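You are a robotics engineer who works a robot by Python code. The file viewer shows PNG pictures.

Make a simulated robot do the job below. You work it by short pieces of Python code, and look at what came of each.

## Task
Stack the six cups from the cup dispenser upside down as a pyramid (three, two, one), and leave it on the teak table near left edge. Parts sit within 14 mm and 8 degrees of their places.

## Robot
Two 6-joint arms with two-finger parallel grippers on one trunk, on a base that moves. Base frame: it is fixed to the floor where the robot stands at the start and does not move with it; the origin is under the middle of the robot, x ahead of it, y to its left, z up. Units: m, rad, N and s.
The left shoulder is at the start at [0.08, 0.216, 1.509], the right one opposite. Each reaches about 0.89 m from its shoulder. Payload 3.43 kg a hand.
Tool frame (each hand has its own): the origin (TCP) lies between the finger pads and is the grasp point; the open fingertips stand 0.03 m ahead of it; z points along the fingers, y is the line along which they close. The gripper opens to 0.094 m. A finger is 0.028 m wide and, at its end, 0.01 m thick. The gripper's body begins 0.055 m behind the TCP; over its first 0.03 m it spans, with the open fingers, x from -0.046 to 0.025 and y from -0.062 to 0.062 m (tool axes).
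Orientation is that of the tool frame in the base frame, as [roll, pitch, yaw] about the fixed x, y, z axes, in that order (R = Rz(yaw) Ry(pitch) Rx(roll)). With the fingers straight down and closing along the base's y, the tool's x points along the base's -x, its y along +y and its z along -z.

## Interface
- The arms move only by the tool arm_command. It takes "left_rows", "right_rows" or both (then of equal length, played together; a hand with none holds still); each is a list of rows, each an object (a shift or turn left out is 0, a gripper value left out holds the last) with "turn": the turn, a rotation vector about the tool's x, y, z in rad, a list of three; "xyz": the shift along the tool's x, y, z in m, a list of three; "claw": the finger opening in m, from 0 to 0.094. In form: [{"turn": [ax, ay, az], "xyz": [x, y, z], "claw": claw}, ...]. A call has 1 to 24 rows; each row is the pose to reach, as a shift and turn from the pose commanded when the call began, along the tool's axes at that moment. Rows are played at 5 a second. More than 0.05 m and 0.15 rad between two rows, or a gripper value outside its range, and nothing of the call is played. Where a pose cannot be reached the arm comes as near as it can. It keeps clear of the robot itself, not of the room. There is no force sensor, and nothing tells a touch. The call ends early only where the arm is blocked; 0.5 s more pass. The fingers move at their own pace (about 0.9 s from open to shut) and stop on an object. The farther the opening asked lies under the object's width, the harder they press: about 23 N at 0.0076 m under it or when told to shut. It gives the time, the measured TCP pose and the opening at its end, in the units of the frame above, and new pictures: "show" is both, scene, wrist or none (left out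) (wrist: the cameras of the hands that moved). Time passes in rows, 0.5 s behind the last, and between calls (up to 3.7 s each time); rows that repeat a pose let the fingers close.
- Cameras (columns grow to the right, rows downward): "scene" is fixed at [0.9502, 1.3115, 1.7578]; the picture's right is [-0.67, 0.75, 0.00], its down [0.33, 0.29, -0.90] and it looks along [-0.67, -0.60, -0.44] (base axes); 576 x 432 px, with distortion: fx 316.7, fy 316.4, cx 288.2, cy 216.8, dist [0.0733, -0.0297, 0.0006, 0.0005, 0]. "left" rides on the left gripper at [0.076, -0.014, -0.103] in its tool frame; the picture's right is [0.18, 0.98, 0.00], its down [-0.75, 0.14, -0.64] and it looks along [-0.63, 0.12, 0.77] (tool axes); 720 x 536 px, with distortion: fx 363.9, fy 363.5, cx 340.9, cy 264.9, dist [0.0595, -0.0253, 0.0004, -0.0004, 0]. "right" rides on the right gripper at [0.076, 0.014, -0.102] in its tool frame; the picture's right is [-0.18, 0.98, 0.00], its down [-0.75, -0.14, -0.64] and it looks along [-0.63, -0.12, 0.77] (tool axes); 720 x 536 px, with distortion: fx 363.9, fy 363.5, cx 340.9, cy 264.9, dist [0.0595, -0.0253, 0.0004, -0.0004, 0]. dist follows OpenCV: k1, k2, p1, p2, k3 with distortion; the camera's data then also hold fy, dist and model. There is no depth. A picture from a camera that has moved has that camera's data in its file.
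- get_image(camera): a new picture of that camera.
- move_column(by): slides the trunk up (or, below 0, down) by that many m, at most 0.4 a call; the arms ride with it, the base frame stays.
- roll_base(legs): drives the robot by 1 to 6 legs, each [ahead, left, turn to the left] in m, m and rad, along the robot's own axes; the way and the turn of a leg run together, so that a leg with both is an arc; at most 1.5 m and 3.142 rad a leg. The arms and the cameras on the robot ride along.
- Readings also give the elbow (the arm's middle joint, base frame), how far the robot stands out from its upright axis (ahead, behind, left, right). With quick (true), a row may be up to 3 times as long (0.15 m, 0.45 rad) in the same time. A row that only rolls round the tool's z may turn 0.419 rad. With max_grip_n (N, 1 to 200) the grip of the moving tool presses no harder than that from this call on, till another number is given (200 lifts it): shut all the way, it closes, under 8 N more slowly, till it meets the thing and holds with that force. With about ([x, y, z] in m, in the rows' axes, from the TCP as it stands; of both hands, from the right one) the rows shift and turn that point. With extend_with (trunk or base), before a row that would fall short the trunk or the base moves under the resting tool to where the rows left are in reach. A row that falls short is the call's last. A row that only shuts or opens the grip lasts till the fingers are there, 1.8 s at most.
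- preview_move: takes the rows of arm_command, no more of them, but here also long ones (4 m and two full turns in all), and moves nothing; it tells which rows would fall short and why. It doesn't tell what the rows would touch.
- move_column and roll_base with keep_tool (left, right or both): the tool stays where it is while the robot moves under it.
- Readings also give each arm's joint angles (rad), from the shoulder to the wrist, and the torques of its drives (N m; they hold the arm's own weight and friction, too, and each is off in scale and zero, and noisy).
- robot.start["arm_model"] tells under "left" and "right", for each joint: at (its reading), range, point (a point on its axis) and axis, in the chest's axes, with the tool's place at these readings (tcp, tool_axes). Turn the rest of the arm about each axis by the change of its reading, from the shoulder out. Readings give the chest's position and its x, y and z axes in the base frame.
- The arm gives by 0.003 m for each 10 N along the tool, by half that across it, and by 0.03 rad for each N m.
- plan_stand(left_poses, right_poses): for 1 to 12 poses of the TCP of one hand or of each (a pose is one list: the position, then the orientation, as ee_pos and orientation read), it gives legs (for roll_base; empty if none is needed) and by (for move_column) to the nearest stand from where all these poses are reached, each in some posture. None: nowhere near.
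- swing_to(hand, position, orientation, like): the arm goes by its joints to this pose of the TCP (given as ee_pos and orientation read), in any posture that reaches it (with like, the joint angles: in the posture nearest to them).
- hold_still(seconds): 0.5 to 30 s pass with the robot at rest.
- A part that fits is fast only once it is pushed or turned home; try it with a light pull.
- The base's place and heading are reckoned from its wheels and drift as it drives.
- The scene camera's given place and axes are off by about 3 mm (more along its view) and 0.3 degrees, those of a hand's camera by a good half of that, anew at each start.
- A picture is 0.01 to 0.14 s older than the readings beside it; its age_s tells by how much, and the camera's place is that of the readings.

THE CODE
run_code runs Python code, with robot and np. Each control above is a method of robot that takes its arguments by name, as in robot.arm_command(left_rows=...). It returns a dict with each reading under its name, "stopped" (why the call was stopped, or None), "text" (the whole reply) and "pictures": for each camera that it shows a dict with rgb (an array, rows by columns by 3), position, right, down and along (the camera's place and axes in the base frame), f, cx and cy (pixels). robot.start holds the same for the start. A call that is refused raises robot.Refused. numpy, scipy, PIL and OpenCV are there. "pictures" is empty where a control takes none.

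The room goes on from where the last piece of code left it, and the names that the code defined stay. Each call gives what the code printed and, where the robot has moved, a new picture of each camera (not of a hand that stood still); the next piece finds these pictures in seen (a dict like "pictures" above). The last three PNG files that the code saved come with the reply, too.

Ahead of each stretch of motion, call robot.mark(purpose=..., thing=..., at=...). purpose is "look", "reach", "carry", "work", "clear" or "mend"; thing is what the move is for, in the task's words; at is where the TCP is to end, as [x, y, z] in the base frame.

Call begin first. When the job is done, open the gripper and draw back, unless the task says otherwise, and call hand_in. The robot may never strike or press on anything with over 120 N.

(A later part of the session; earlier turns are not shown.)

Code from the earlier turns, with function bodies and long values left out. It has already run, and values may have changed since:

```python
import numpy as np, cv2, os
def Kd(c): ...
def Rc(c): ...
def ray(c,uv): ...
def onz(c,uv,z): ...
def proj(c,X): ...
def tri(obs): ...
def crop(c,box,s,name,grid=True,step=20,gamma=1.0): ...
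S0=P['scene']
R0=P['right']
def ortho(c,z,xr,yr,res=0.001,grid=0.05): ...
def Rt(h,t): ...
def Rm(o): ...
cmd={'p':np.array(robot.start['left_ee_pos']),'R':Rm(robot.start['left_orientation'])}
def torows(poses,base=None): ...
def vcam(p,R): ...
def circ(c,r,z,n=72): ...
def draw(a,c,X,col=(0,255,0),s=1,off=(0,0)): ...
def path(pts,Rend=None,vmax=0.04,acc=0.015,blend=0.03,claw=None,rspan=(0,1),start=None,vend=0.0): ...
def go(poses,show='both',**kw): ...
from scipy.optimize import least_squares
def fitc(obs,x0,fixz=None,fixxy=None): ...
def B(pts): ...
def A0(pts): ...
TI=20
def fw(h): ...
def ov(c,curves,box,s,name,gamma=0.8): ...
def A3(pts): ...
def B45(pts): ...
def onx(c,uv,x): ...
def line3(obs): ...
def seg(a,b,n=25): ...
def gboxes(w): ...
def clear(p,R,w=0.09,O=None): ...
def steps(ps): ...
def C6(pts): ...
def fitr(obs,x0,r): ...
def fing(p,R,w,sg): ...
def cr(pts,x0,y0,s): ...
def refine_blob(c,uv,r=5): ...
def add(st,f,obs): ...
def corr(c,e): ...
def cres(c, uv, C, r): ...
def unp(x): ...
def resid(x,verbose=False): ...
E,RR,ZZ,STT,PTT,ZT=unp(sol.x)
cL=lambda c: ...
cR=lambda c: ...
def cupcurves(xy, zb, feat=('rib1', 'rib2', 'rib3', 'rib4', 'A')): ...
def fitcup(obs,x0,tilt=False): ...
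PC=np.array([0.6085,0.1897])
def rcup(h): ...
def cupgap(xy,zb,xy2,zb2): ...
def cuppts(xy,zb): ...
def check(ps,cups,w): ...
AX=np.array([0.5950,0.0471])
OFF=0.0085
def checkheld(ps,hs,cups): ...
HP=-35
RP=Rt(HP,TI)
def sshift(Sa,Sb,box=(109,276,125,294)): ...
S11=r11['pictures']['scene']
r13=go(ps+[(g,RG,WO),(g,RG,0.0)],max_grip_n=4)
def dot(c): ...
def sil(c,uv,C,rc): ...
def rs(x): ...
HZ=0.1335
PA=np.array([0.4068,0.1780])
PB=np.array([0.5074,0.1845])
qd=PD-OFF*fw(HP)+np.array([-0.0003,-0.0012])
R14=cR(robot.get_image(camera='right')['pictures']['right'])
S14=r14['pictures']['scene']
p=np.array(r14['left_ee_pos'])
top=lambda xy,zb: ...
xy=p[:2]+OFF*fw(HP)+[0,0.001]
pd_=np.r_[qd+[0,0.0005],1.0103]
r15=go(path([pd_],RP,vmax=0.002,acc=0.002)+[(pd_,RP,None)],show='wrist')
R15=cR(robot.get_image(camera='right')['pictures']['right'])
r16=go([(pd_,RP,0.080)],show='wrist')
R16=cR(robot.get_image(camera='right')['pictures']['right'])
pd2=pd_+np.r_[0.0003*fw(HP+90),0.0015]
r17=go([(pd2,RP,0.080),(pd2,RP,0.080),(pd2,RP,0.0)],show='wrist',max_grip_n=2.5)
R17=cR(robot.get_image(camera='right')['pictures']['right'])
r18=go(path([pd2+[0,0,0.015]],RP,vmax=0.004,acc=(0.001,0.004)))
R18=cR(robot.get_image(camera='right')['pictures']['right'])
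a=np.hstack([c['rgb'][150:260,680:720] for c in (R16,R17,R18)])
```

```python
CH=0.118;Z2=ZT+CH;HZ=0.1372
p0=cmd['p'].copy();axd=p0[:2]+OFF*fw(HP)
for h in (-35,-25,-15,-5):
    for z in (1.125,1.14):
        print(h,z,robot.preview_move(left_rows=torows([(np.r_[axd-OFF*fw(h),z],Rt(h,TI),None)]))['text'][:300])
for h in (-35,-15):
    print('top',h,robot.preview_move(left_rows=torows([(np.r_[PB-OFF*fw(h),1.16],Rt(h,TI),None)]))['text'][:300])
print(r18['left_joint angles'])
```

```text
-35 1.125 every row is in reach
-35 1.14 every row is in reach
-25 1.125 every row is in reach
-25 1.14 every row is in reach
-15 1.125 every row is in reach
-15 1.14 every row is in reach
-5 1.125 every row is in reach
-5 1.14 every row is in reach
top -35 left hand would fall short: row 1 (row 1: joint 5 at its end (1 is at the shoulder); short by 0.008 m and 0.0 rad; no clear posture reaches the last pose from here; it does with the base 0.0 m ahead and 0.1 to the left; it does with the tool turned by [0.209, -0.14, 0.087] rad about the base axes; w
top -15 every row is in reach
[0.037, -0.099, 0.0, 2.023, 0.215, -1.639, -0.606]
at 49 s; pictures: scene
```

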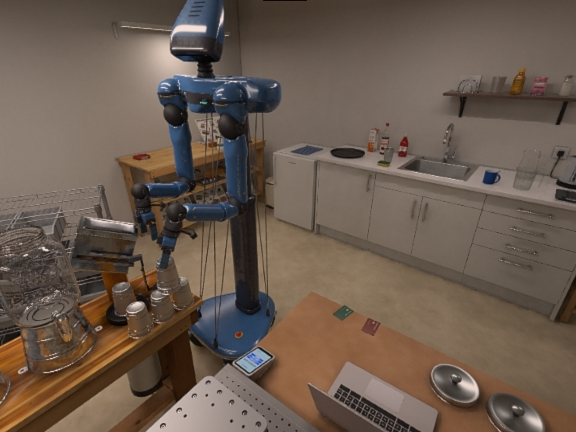

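```python
PD=np.array([0.457,0.1807]);PE=np.array([0.5585,0.1872])
qe=PE-OFF*fw(HP)+np.array([0,-0.001]);ze=Z2+HZ
pu=np.array([0.4497,0.1853])
ps=path([(pu[0],pu[1],1.06),(pu[0],pu[1],1.142),(qe[0]+0.004,qe[1],1.142),(qe[0]+0.003,qe[1],ze+0.03),(qe[0],qe[1],ze+0.0005)],RP,vmax=0.024,acc=(0.005,0.003),blend=[0.01,0.022,0.045,0.02])
t=robot.preview_move(left_rows=torows(ps))['text'];print(len(ps),t);checkheld(ps,None,[(PD,Z2),(AX,0.77)]);check(ps,[(PD,Z2)],0.072)
assert t.startswith('every')
robot.mark(purpose='carry',thing='fifth cup, to the second row of the pyramid',at=[float(qe[0]),float(qe[1]),float(ze)])
r19=go(ps)
R19=cR(robot.get_image(camera='right')['pictures']['right']);L19=cL(r19['pictures']['left']);S19=r19['pictures']['scene']
p=np.array(r19['left_ee_pos']);print(dot(L19))
ov(R19,cupcurves(PE,Z2,('A',))+cupcurves(PD,Z2,('A',))+cupcurves(PC,ZT,('rib1',)),(620,150,720,380),5,'b.png',0.7)
ov(L19,cupcurves(PC,ZT,('A','rib1'))+cupcurves(AX,0.768,('A','rib1','rib2')),(0,0,600,300),2.5,'a.png')
crop(S19,(95,235,205,350),10,'c.png',grid=False,gamma=0.7)
```

```text
21 every row is in reach
held-cups [3, 3, 4, 5, 7, 10, 13, 22, 22, 22, 18, 20, 19, 17, 16, 14, 12, 10, 8, 4, 4]
held-device [99, 99, 99, 99, 102, 99, 146, 146, 147, 151, 153, 120, 123, 126, 111, 112, 111, 111, 110, 110, 110]
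device mm [108 109 114 121 133 149 152 149 147 148 151 153 147 135 127 122 118 117
 116 116 116]
cups mm [('fingR', 16), ('fingR', 23), ('fingR', 34), ('fingR', 51), ('fingR', 72), ('fingR', 95), ('fingL', 117), ('fingL', 127), ('fingL', 127), ('fingL', 127), ('fingL', 122), ('fingL', 108), ('fingL', 88), ('fingL', 70), ('fingL', 56), ('fingL', 47), ('fingL', 40), ('fingL', 36), ('fingL', 33), ('fingL', 31), ('fingL', 30)]
n 21 stopped None t 53.8 pos [0.5515, 0.1917, 1.0017] err mm [-0.   0.6  0.6] rot deg [-0.06 -0.03 -0.17] w 0.07 chest [0.0003, -0.0002, 1.5077]
[340.9 204.4]
at 54 s; pictures: scene, left, b.png, a.png, c.png
```

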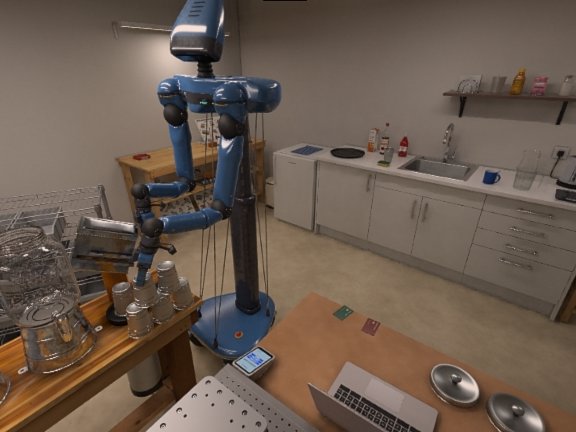

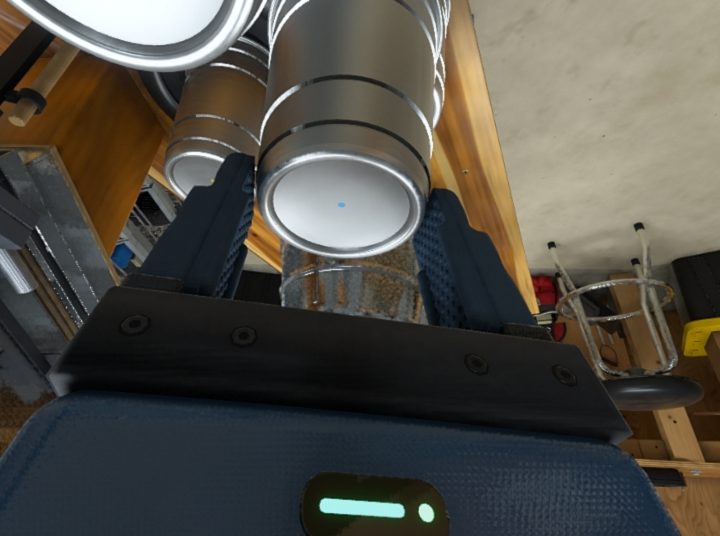

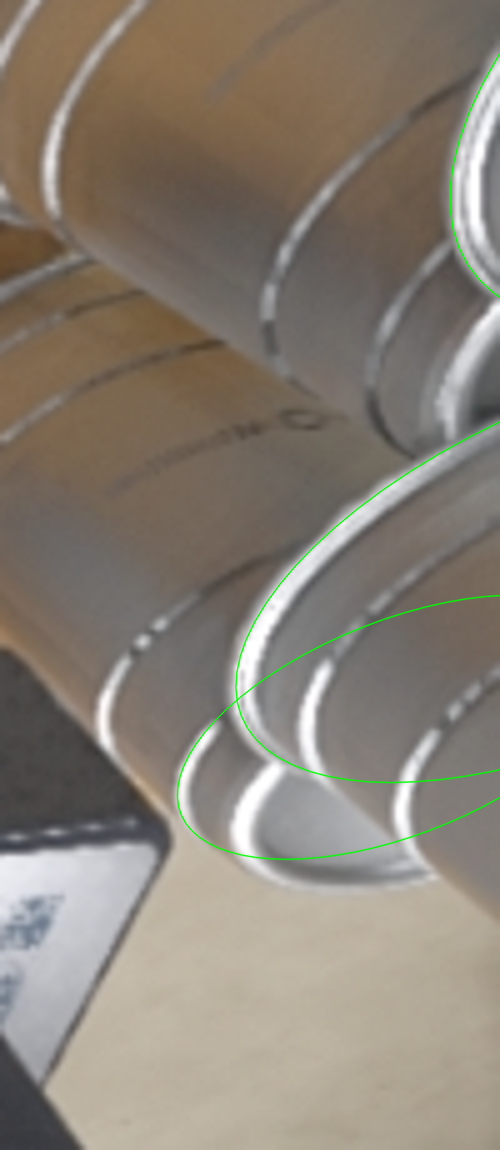

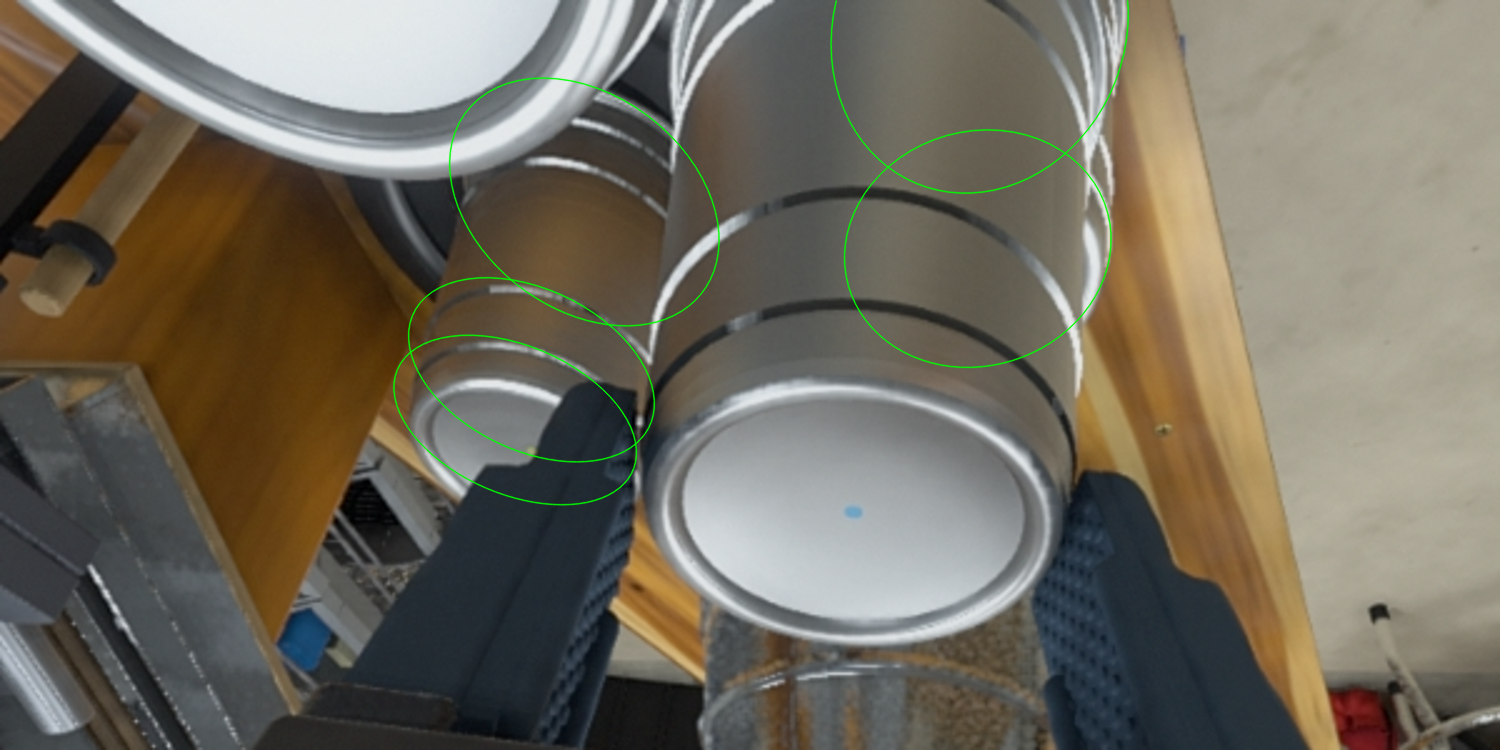

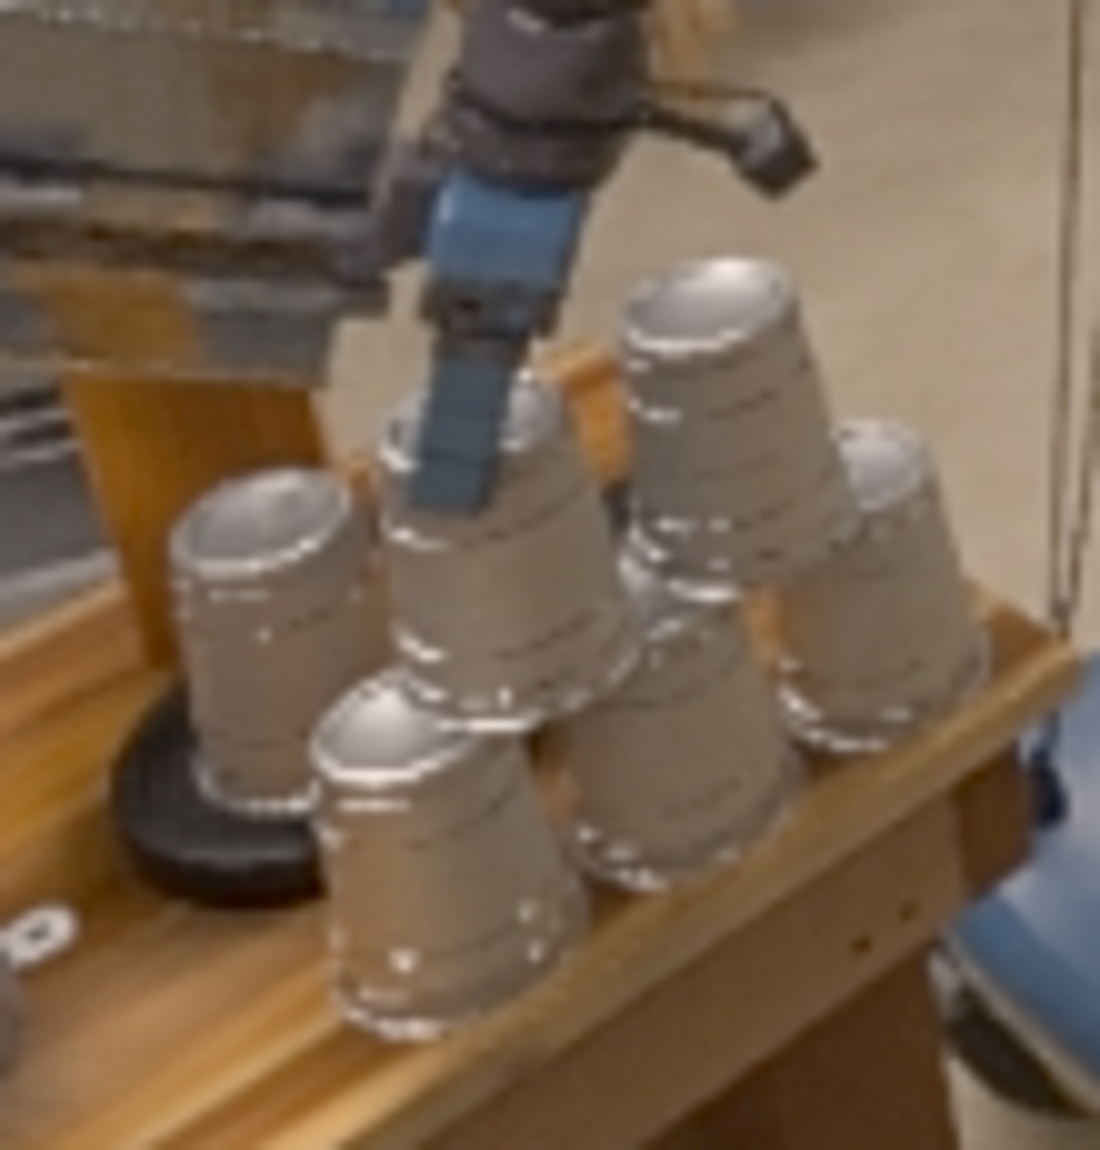

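```python
crop(L19,(130,20,290,215),7,'a.png',step=10,gamma=0.75)
a=np.hstack([R0['rgb'][215:315,430:510],R19['rgb'][215:315,430:510]]);crop(a,(0,0,160,100),9,'b.png',grid=False,gamma=0.6)
a=np.hstack([S11['rgb'][272:330,102:142],S14['rgb'][272:330,102:142]]);crop(a,(0,0,80,58),18,'c.png',grid=False,gamma=0.7)
L16=cL(r16['pictures']['left'])
```

```text
at 54 s; pictures: a.png, b.png, c.png
```

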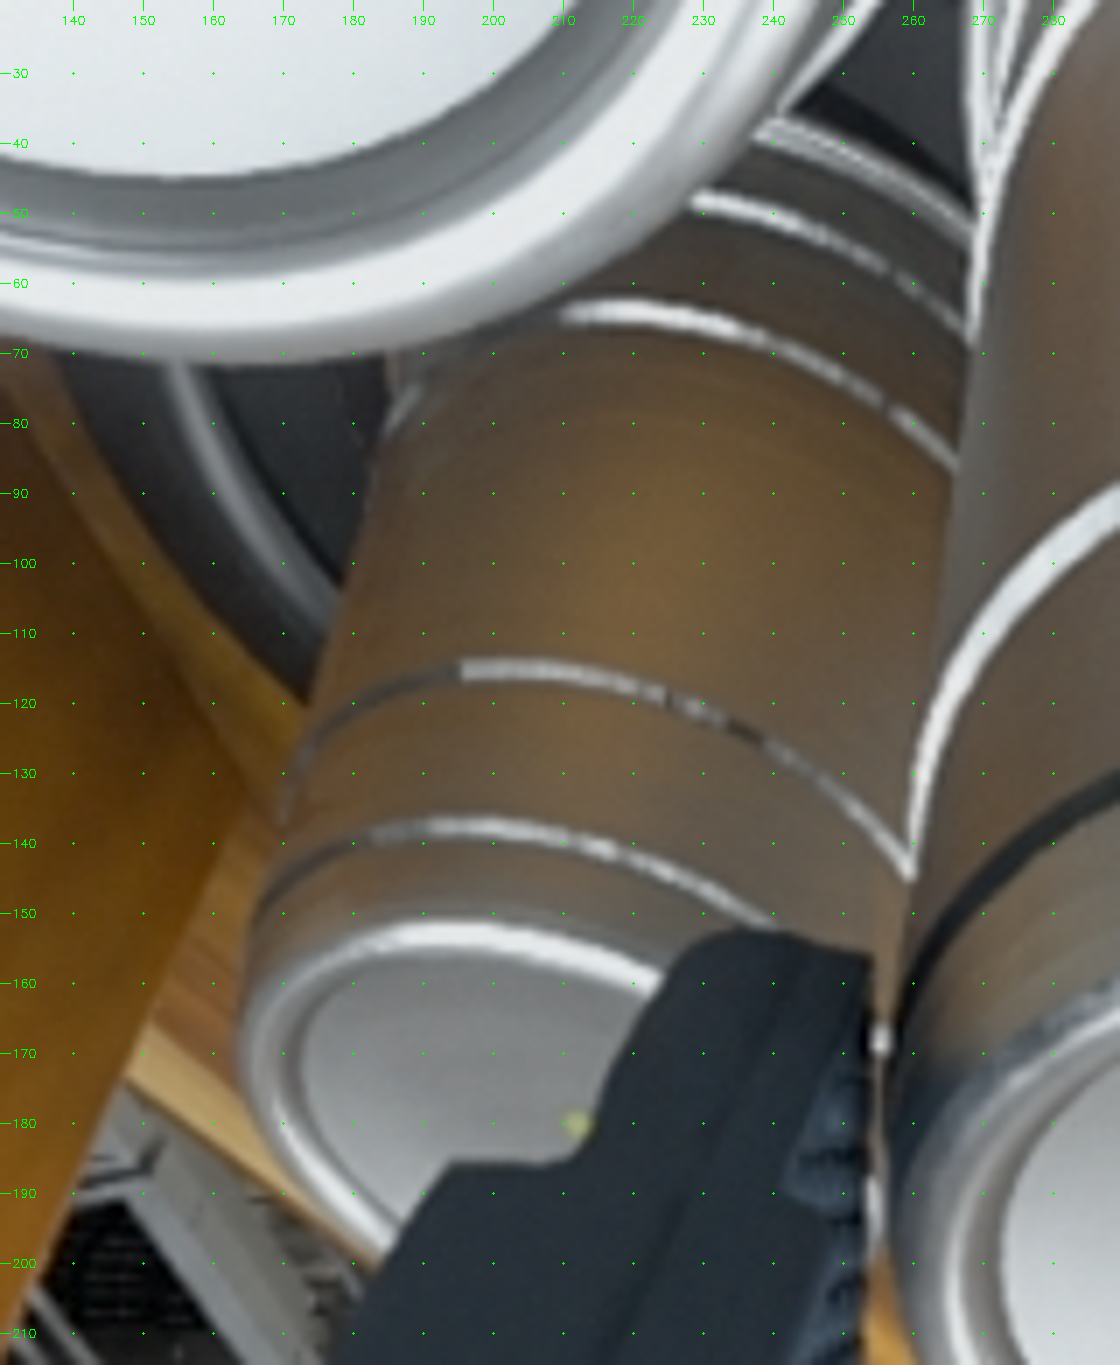

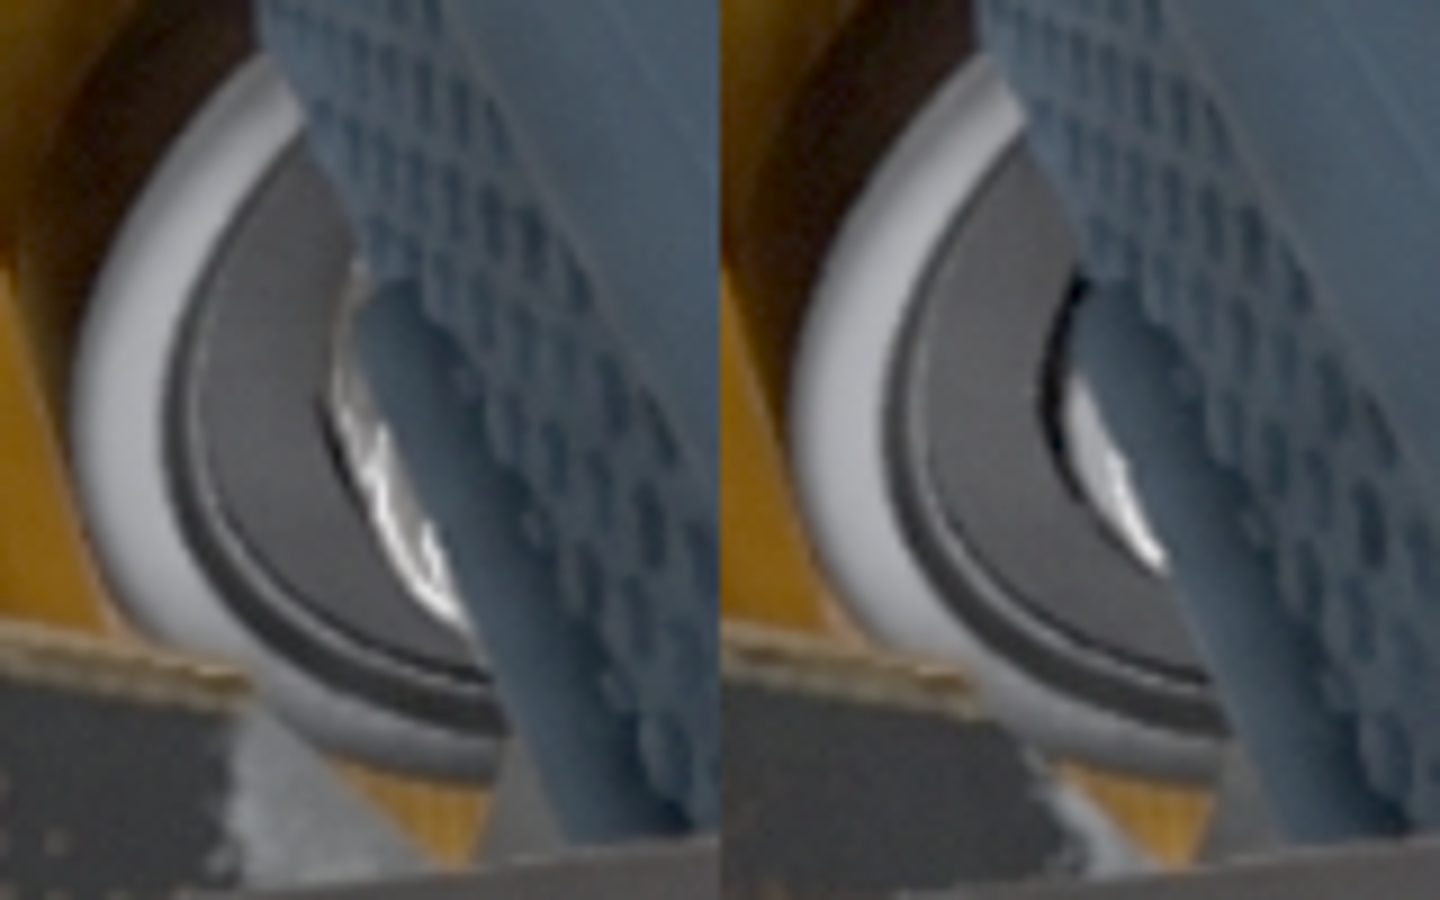

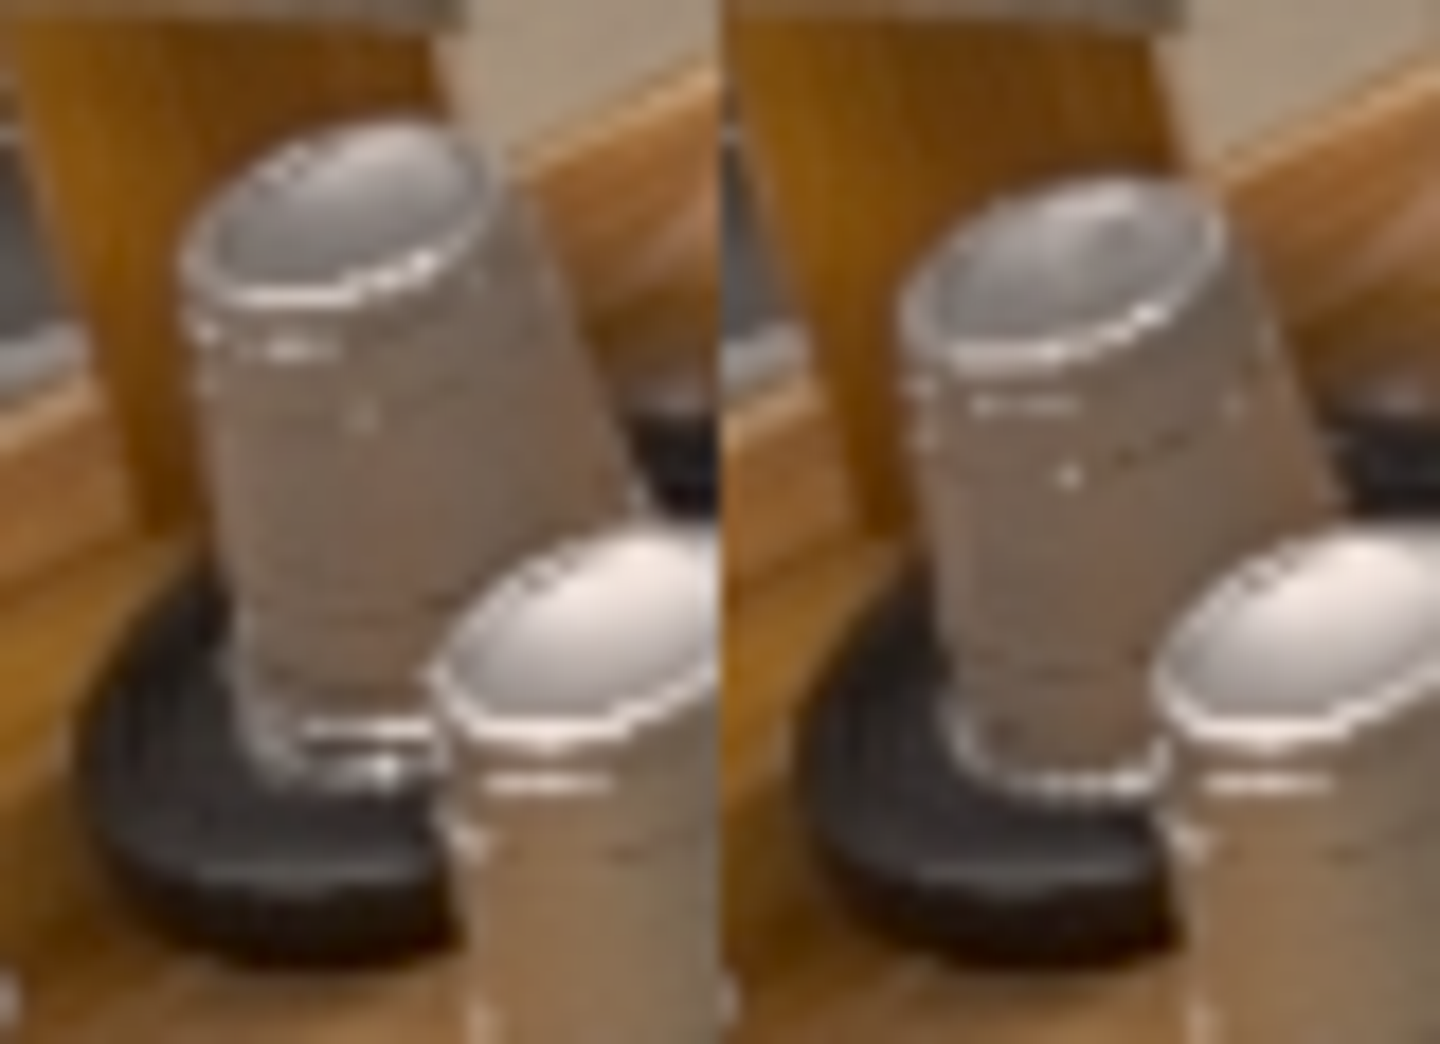

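```python
c7=lambda pts:cr(pts,130,20,7)
o6=[('A',L19,c7([(775,128),(850,152),(920,190),(965,228)])),('rib4',L19,c7([(700,200),(780,219),(870,258),(960,325)])),
    ('rib3',L19,c7([(390,420),(412,388),(570,314),(640,312),(730,329),(820,367),(900,414),(950,460)])),
    ('rib2',L19,c7([(284,810),(305,750),(360,701),(470,670),(550,671),(640,688),(740,730),(830,793),(905,868)])),
    ('rib1',L19,c7([(256,918),(300,866),(380,836),(480,826),(590,843),(690,880),(765,920)]))]
dotz=PTT['dot'][2]-STT['s1'][2]
ref=proj(S0,[*AX,0.7812+CH])
def res6(x):
    z1=x[2]+0.0018-ZZ['A'];tl=x[3:5]
    o=[cres(c,np.array(uv),np.r_[x[:2]+tl*ZZ[f],z1+ZZ[f]],RR[f])/0.7 for f,c,uv in o6]
    o.append((proj(S0,[*(x[:2]+tl*0.012),x[2]+CH])-ref-np.array([-0.2,3.1]))/0.15)
    o.append(tl/0.03)
    return np.concatenate(o)
s=least_squares(res6,[*AX,0.768,0,0],x_scale=1e-3);print(s.x,np.sqrt(np.mean(s.fun**2)),np.sqrt(np.diag(np.linalg.inv(s.jac.T@s.jac))))
AX6=s.x[:2];ZB6=s.x[2]
print('dot ray',[onz(L19,c7([(577,1124)])[0],z) for z in (ZB6+0.108,ZB6+0.111)])
O=np.vstack([cuppts(PD,Z2),cuppts(PE,Z2),cuppts(PA,ZT),cuppts(PB,ZT),cuppts(PC,ZT)])
for h in (-30,-35,-40,-45,-50):
  for hz in (0.13,0.118):
    R=Rt(h,TI);xy=AX6-OFF*fw(h)
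    zs=np.arange(ZB6+hz,1.03,0.005)
    cs=[clear(np.r_[xy,z],R,0.084) for z in zs];cc_=[clear(np.r_[xy,z],R,0.084,O) for z in zs]
    print(h,hz,{k:round(min(c[k] for c in cs)*1e3) for k in cs[0]},{k:round(min(c[k] for c in cc_)*1e3) for k in cs[0]})
```

```text
[0.5994 0.0497 0.7683 0.0013 0.0005] 0.5024747198386009 [0.0003 0.0006 0.0007 0.0039 0.0052]
dot ray [array([0.6021, 0.0459, 0.8763]), array([0.5998, 0.049 , 0.8793])]
-30 0.13 {'body': 18, 'carr': 7, 'fingL': 9, 'fingR': 106, 'wrist': 22, 'cam': 27} {'body': 31, 'carr': 31, 'fingL': 117, 'fingR': 40, 'wrist': 22, 'cam': 19}
-30 0.118 {'body': 18, 'carr': 7, 'fingL': 9, 'fingR': 106, 'wrist': 19, 'cam': 26} {'body': 29, 'carr': 30, 'fingL': 115, 'fingR': 39, 'wrist': 20, 'cam': 16}
-35 0.13 {'body': 21, 'carr': 10, 'fingL': 10, 'fingR': 109, 'wrist': 26, 'cam': 33} {'body': 29, 'carr': 33, 'fingL': 112, 'fingR': 43, 'wrist': 17, 'cam': 15}
-35 0.118 {'body': 21, 'carr': 10, 'fingL': 10, 'fingR': 109, 'wrist': 22, 'cam': 32} {'body': 28, 'carr': 32, 'fingL': 111, 'fingR': 42, 'wrist': 15, 'cam': 11}
-40 0.13 {'body': 24, 'carr': 13, 'fingL': 13, 'fingR': 112, 'wrist': 30, 'cam': 39} {'body': 29, 'carr': 36, 'fingL': 107, 'fingR': 46, 'wrist': 14, 'cam': 14}
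-40 0.118 {'body': 24, 'carr': 13, 'fingL': 13, 'fingR': 112, 'wrist': 26, 'cam': 39} {'body': 27, 'carr': 35, 'fingL': 106, 'fingR': 45, 'wrist': 11, 'cam': 10}
-45 0.13 {'body': 27, 'carr': 16, 'fingL': 16, 'fingR': 115, 'wrist': 33, 'cam': 46} {'body': 30, 'carr': 40, 'fingL': 103, 'fingR': 51, 'wrist': 12, 'cam': 14}
-45 0.118 {'body': 27, 'carr': 16, 'fingL': 16, 'fingR': 115, 'wrist': 29, 'cam': 45} {'body': 28, 'carr': 39, 'fingL': 102, 'fingR': 50, 'wrist': 9, 'cam': 10}
-50 0.13 {'body': 29, 'carr': 18, 'fingL': 18, 'fingR': 112, 'wrist': 36, 'cam': 52} {'body': 33, 'carr': 44, 'fingL': 98, 'fingR': 55, 'wrist': 13, 'cam': 7}
-50 0.118 {'body': 29, 'carr': 18, 'fingL': 18, 'fingR': 112, 'wrist': 31, 'cam': 51} {'body': 31, 'carr': 43, 'fingL': 97, 'fingR': 54, 'wrist': 9, 'cam': 6}
at 54 s; pictures: none, as the robot has not moved
```

```python
def boxcurves(p,R,w,keys):
    out=[]
    for k in keys:
        lo,hi=gboxes(w)[k];V=np.array([[x,y,z] for x in (lo[0],hi[0]) for y in (lo[1],hi[1]) for z in (lo[2],hi[2])])
        for i in range(8):
            for b in (1,2,4):
                if not i&b: out.append(p+V[[i,i|b]]@R.T)
    return out
def ring(p,R,r,z): return p+circ((0,0),r,z)@R.T
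for rr_,n,box in [(r19,'a.png',(125,205,200,300)),(r13,'b.png',(100,220,175,315))]:
    p=np.array(rr_['left_ee_pos']);R=Rm(rr_['left_orientation'])
    ov(rr_['pictures']['scene'],boxcurves(p,R,0.07,['cam'])+[ring(p,R,0.04,z) for z in (-0.105,-0.14)],box,12,n,0.7)
```

```text
at 54 s; pictures: a.png, b.png
```

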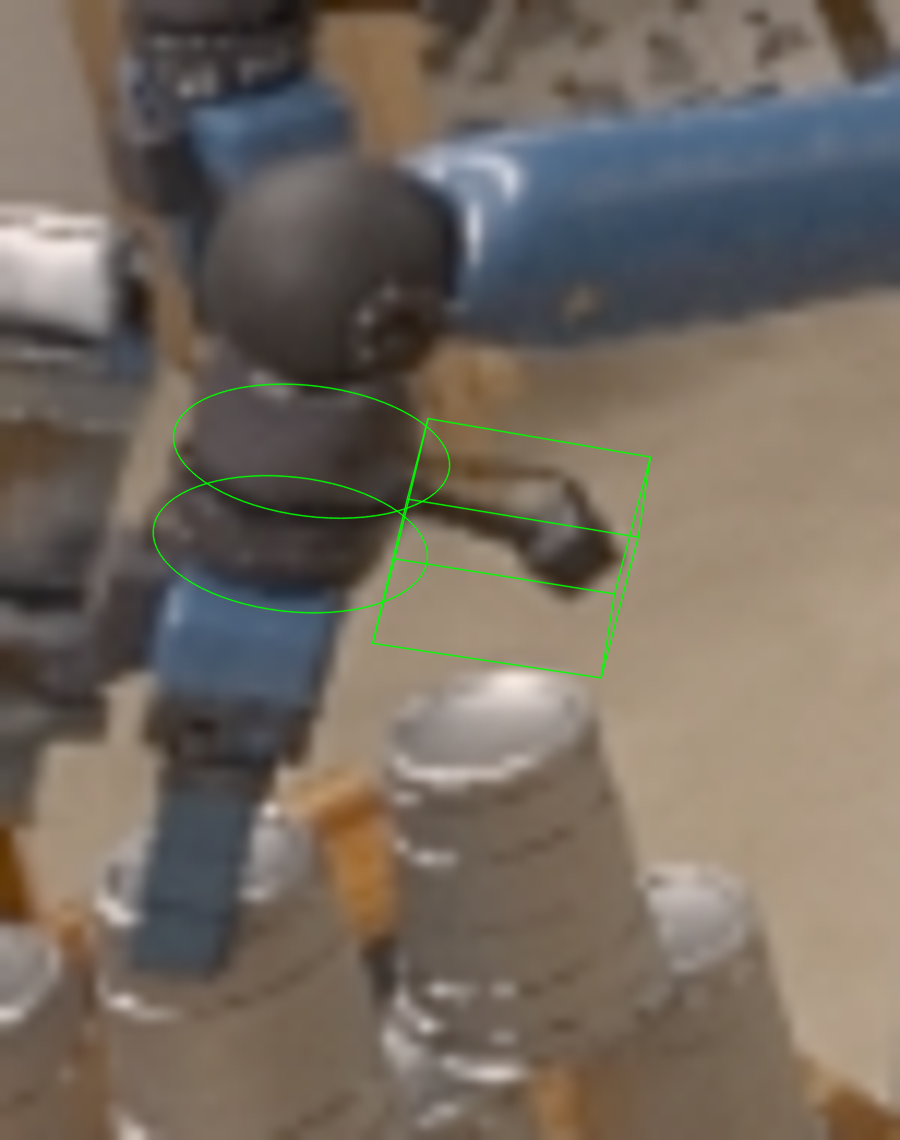

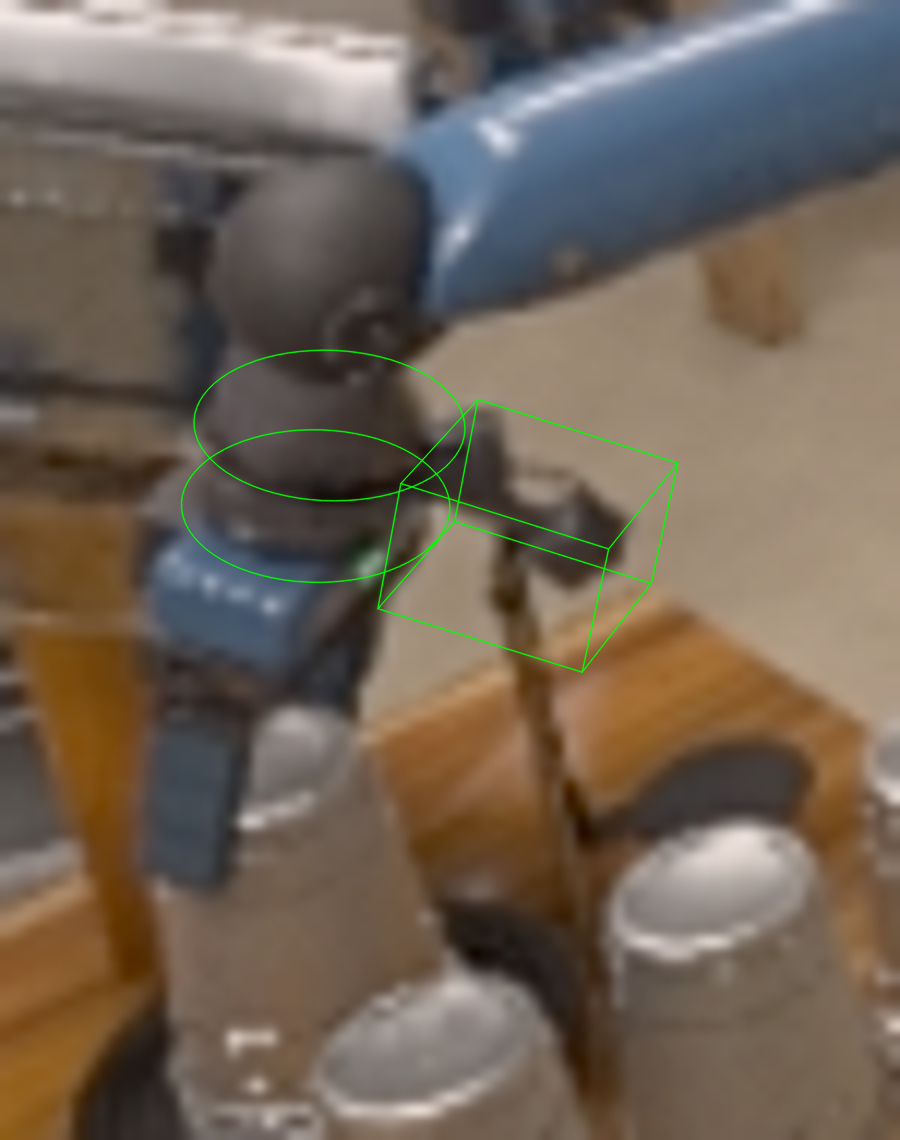

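```python
H6=-42;R6_=Rt(H6,TI);g6=np.r_[AX6-OFF*fw(H6),ZB6+0.1315]
pe=cmd['p']+[0,0,-0.0007]
robot.mark(purpose='clear',thing='fifth cup',at=[float(pe[0]),float(pe[1]),1.04])
r20=go([(pe,RP,None),(pe,RP,0.083)],show='wrist');print(dot(r20['pictures']['left']))
ps=path([(pe[0],pe[1],1.045),(g6[0]+0.001,g6[1]+0.001,1.045),(g6[0]+0.0005,g6[1]+0.0005,0.93),g6],R6_,vmax=0.03,acc=(0.01,0.005),blend=[0.02,0.05,0.01],claw=0.083,rspan=(0.15,0.5))
check(ps,[(PD,Z2),(PE,Z2),(PA,ZT),(PB,ZT),(PC,ZT)],0.083)
t=robot.preview_move(left_rows=torows(ps))['text'];print(len(ps),t)
```

```text
n 2 stopped None t 54.7 pos [0.5513, 0.1905, 0.9996] err mm [-0.2 -0.6 -0.8] rot deg [-0.06 -0.03 -0.17] w 0.0833 chest [0.0005, -0.0001, 1.5077]
[340.7 207. ]
device mm [110 112 111  92  73  55  36  23  18  16  16  15  15  15  15]
cups mm [('fingR', 6), ('fingR', 12), ('fingR', 27), ('fingR', 30), ('fingR', 32), ('fingR', 48), ('fingR', 66), ('fingR', 73), ('cam', 55), ('cam', 37), ('cam', 28), ('cam', 23), ('wrist', 18), ('wrist', 14), ('wrist', 13)]
15 every row is in reach
at 55 s; pictures: scene, left
```

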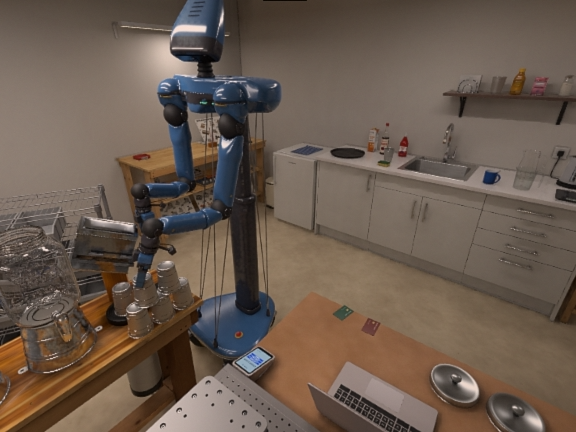

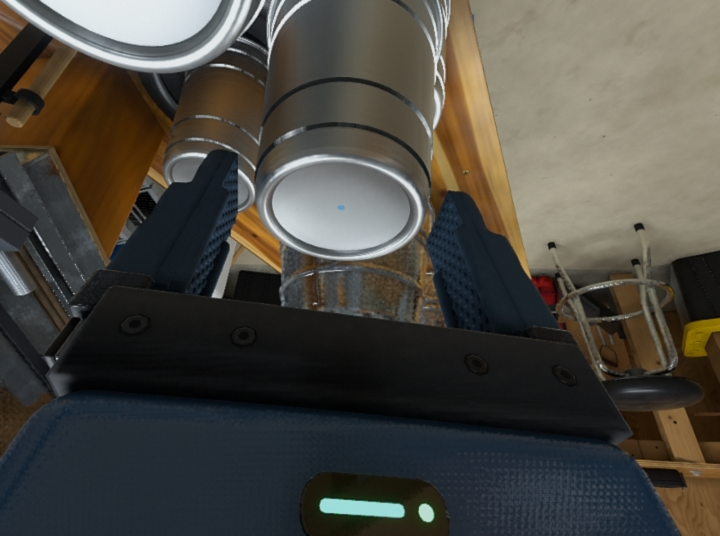

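```python
robot.mark(purpose='reach',thing='sixth cup in the cup dispenser',at=[float(v) for v in g6])
r21=go(ps+[(g6,R6_,0.083),(g6,R6_,0.0)],max_grip_n=5)
L21=cL(r21['pictures']['left']);S21=r21['pictures']['scene'];print(dot(L21))
R21=cR(robot.get_image(camera='right')['pictures']['right'])
p=np.array(r21['left_ee_pos'])
ov(R21,cupcurves(PE,Z2,('A',))+cupcurves(PD,Z2,('A',))+cupcurves(PC,ZT,('rib1',)),(620,150,720,380),4,'b.png',0.7)
ov(L21,cupcurves(AX6,ZB6),(160,0,560,300),2.4,'a.png')
crop(S21,(95,235,205,350),9,'c.png',grid=False,gamma=0.7)
```

```text
n 17 stopped None t 59.5 pos [0.5927, 0.0561, 0.8989] err mm [-0.3  0.7 -0.9] rot deg [ 0.15 -0.13  0.15] w 0.071 chest [0.0005, -0.0002, 1.5077]
[339.9 216.9]
at 60 s; pictures: scene, left, b.png, a.png, c.png
```

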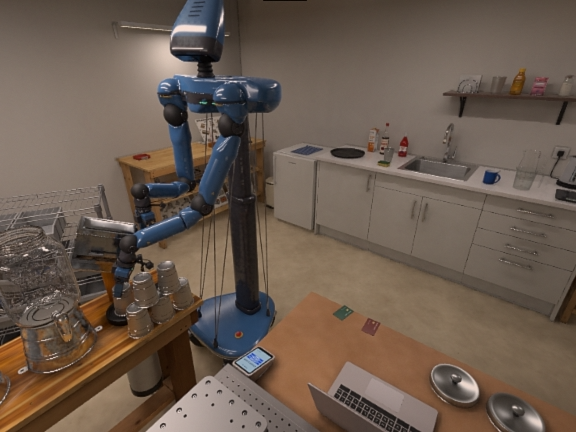

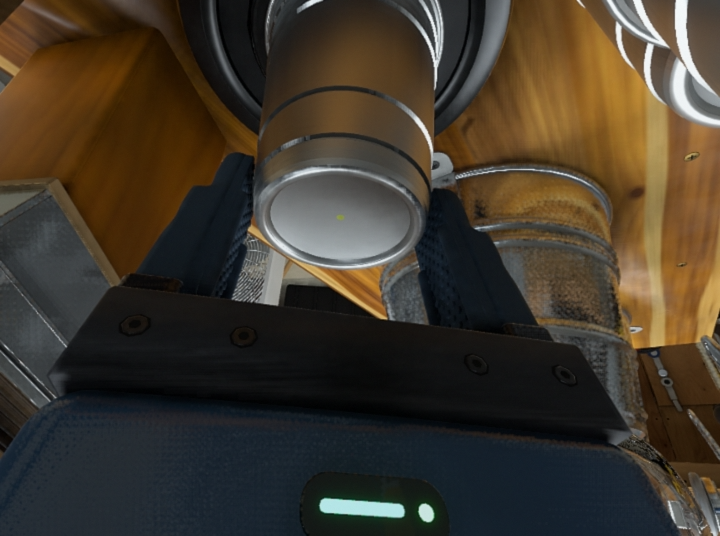

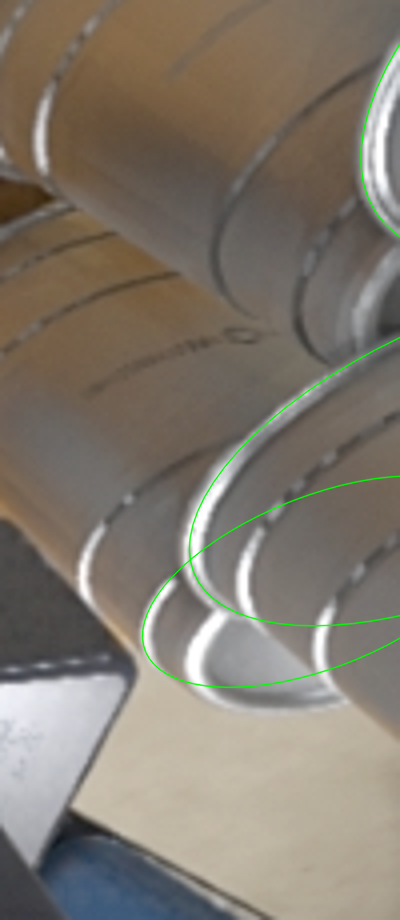

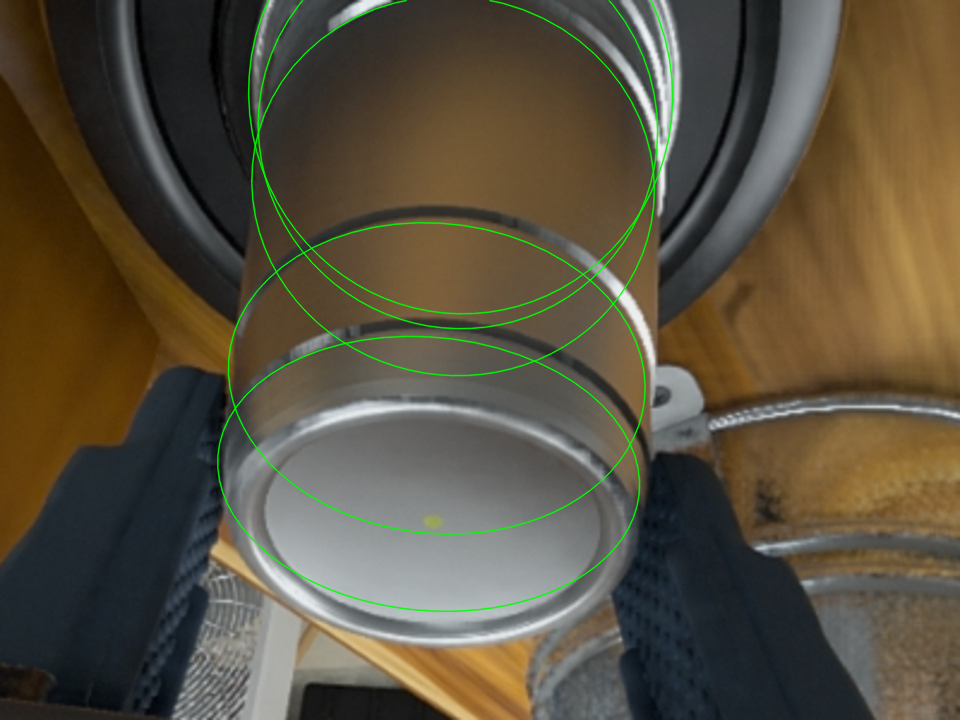

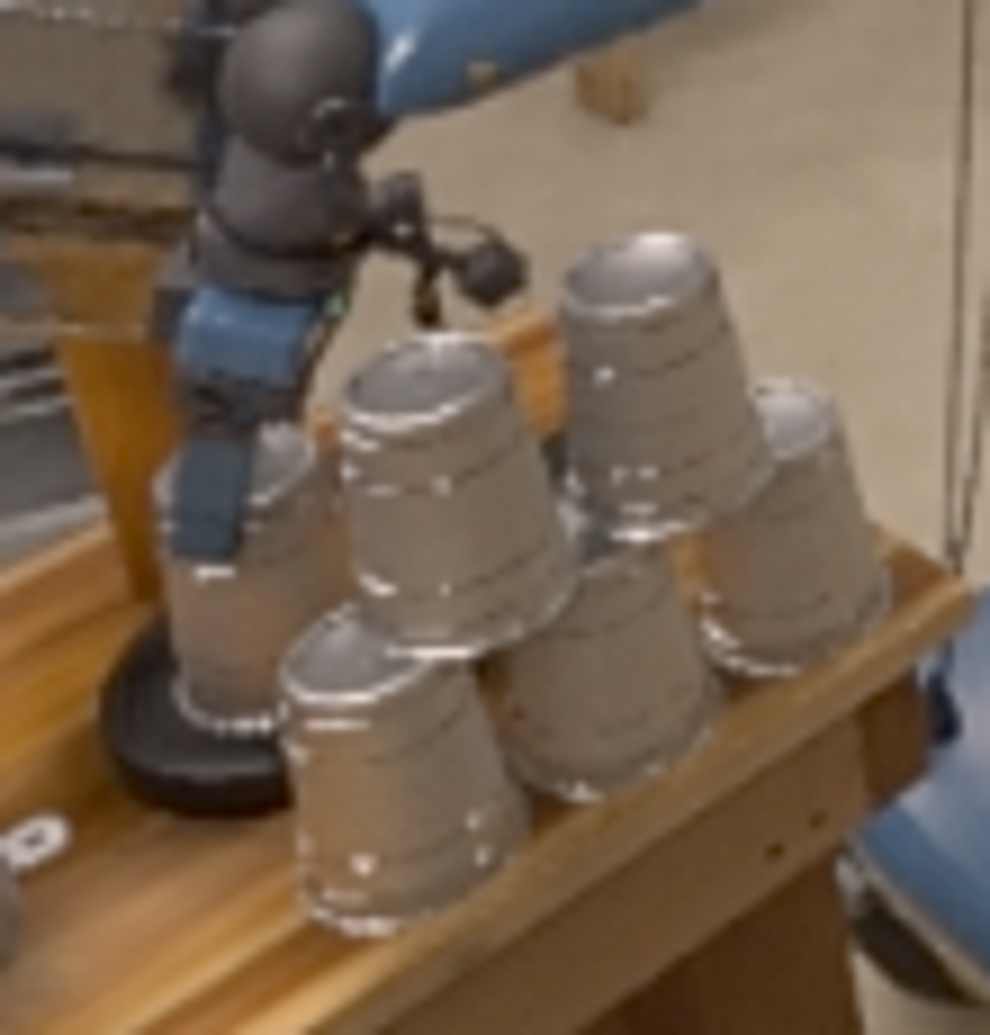

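```python
HZ=0.131;Z3=ZT+2*CH;HT=-15;RT=Rt(HT,TI)
PF=(PD+PE)/2;qf=PF-OFF*fw(HT)+np.array([0,-0.001]);zf=Z3+HZ
ps=path([(g6[0],g6[1],1.045),(0.588,0.08,1.145),(qf[0],qf[1],1.145),(qf[0],qf[1],zf+0.012)],RT,vmax=0.032,acc=(0.004,0.005),blend=[0.02,0.035,0.018],rspan=(0.5,0.92))
t=robot.preview_move(left_rows=torows(ps))['text'];print(len(ps),t)
cups5=[(PD,Z2),(PE,Z2),(PA,ZT),(PB,ZT),(PC,ZT)]
checkheld(ps,None,cups5);check(ps,cups5,0.072)
assert t.startswith('every')
robot.mark(purpose='carry',thing='sixth cup, to the top of the pyramid',at=[float(qf[0]),float(qf[1]),float(zf)])
r22=go(ps)
L22=cL(r22['pictures']['left']);S22=r22['pictures']['scene'];print(dot(L22))
p=np.array(r22['left_ee_pos'])
ov(L22,cupcurves(PE,Z2,('A','rib1'))+cupcurves(PC,ZT,('A','rib1'))+cupcurves(p[:2]+OFF*fw(HT),p[2]-HZ,('rib3','rib1')),(60,0,660,320),2.4,'a.png')
ov(S22,cupcurves(p[:2]+OFF*fw(HT),p[2]-HZ,('A',))+cupcurves(PE,Z2,('A',)),(95,215,205,350),9,'c.png',0.7)
```

```text
20 every row is in reach
held-cups [49, 49, 50, 51, 53, 52, 46, 52, 52, 48, 45, 39, 32, 32, 32, 32, 30, 21, 14, 11]
held-device [52, 52, 52, 52, 48, 44, 40, 38, 36, 35, 34, 64, 86, 100, 114, 128, 140, 147, 144, 147]
device mm [ 20  20  20  20  20  20  23  28  41  51  57  68  86 102 117 129 139 142
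 141 141]
cups mm [('wrist', 14), ('wrist', 16), ('cam', 21), ('cam', 26), ('cam', 31), ('cam', 42), ('cam', 60), ('fingR', 78), ('fingR', 87), ('fingR', 99), ('fingR', 115), ('fingR', 130), ('fingR', 130), ('fingR', 130), ('fingR', 130), ('fingR', 130), ('fingL', 129), ('fingL', 120), ('fingL', 112), ('fingL', 110)]
n 20 stopped None t 63.9 pos [0.4997, 0.1847, 1.1225] err mm [ 0.2 -0.4 -1.9] rot deg [ 0.08 -0.02 -0.19] w 0.0707 chest [0.0004, -0.0003, 1.5077]
[339.9 217. ]
at 64 s; pictures: scene, left, a.png, c.png
```

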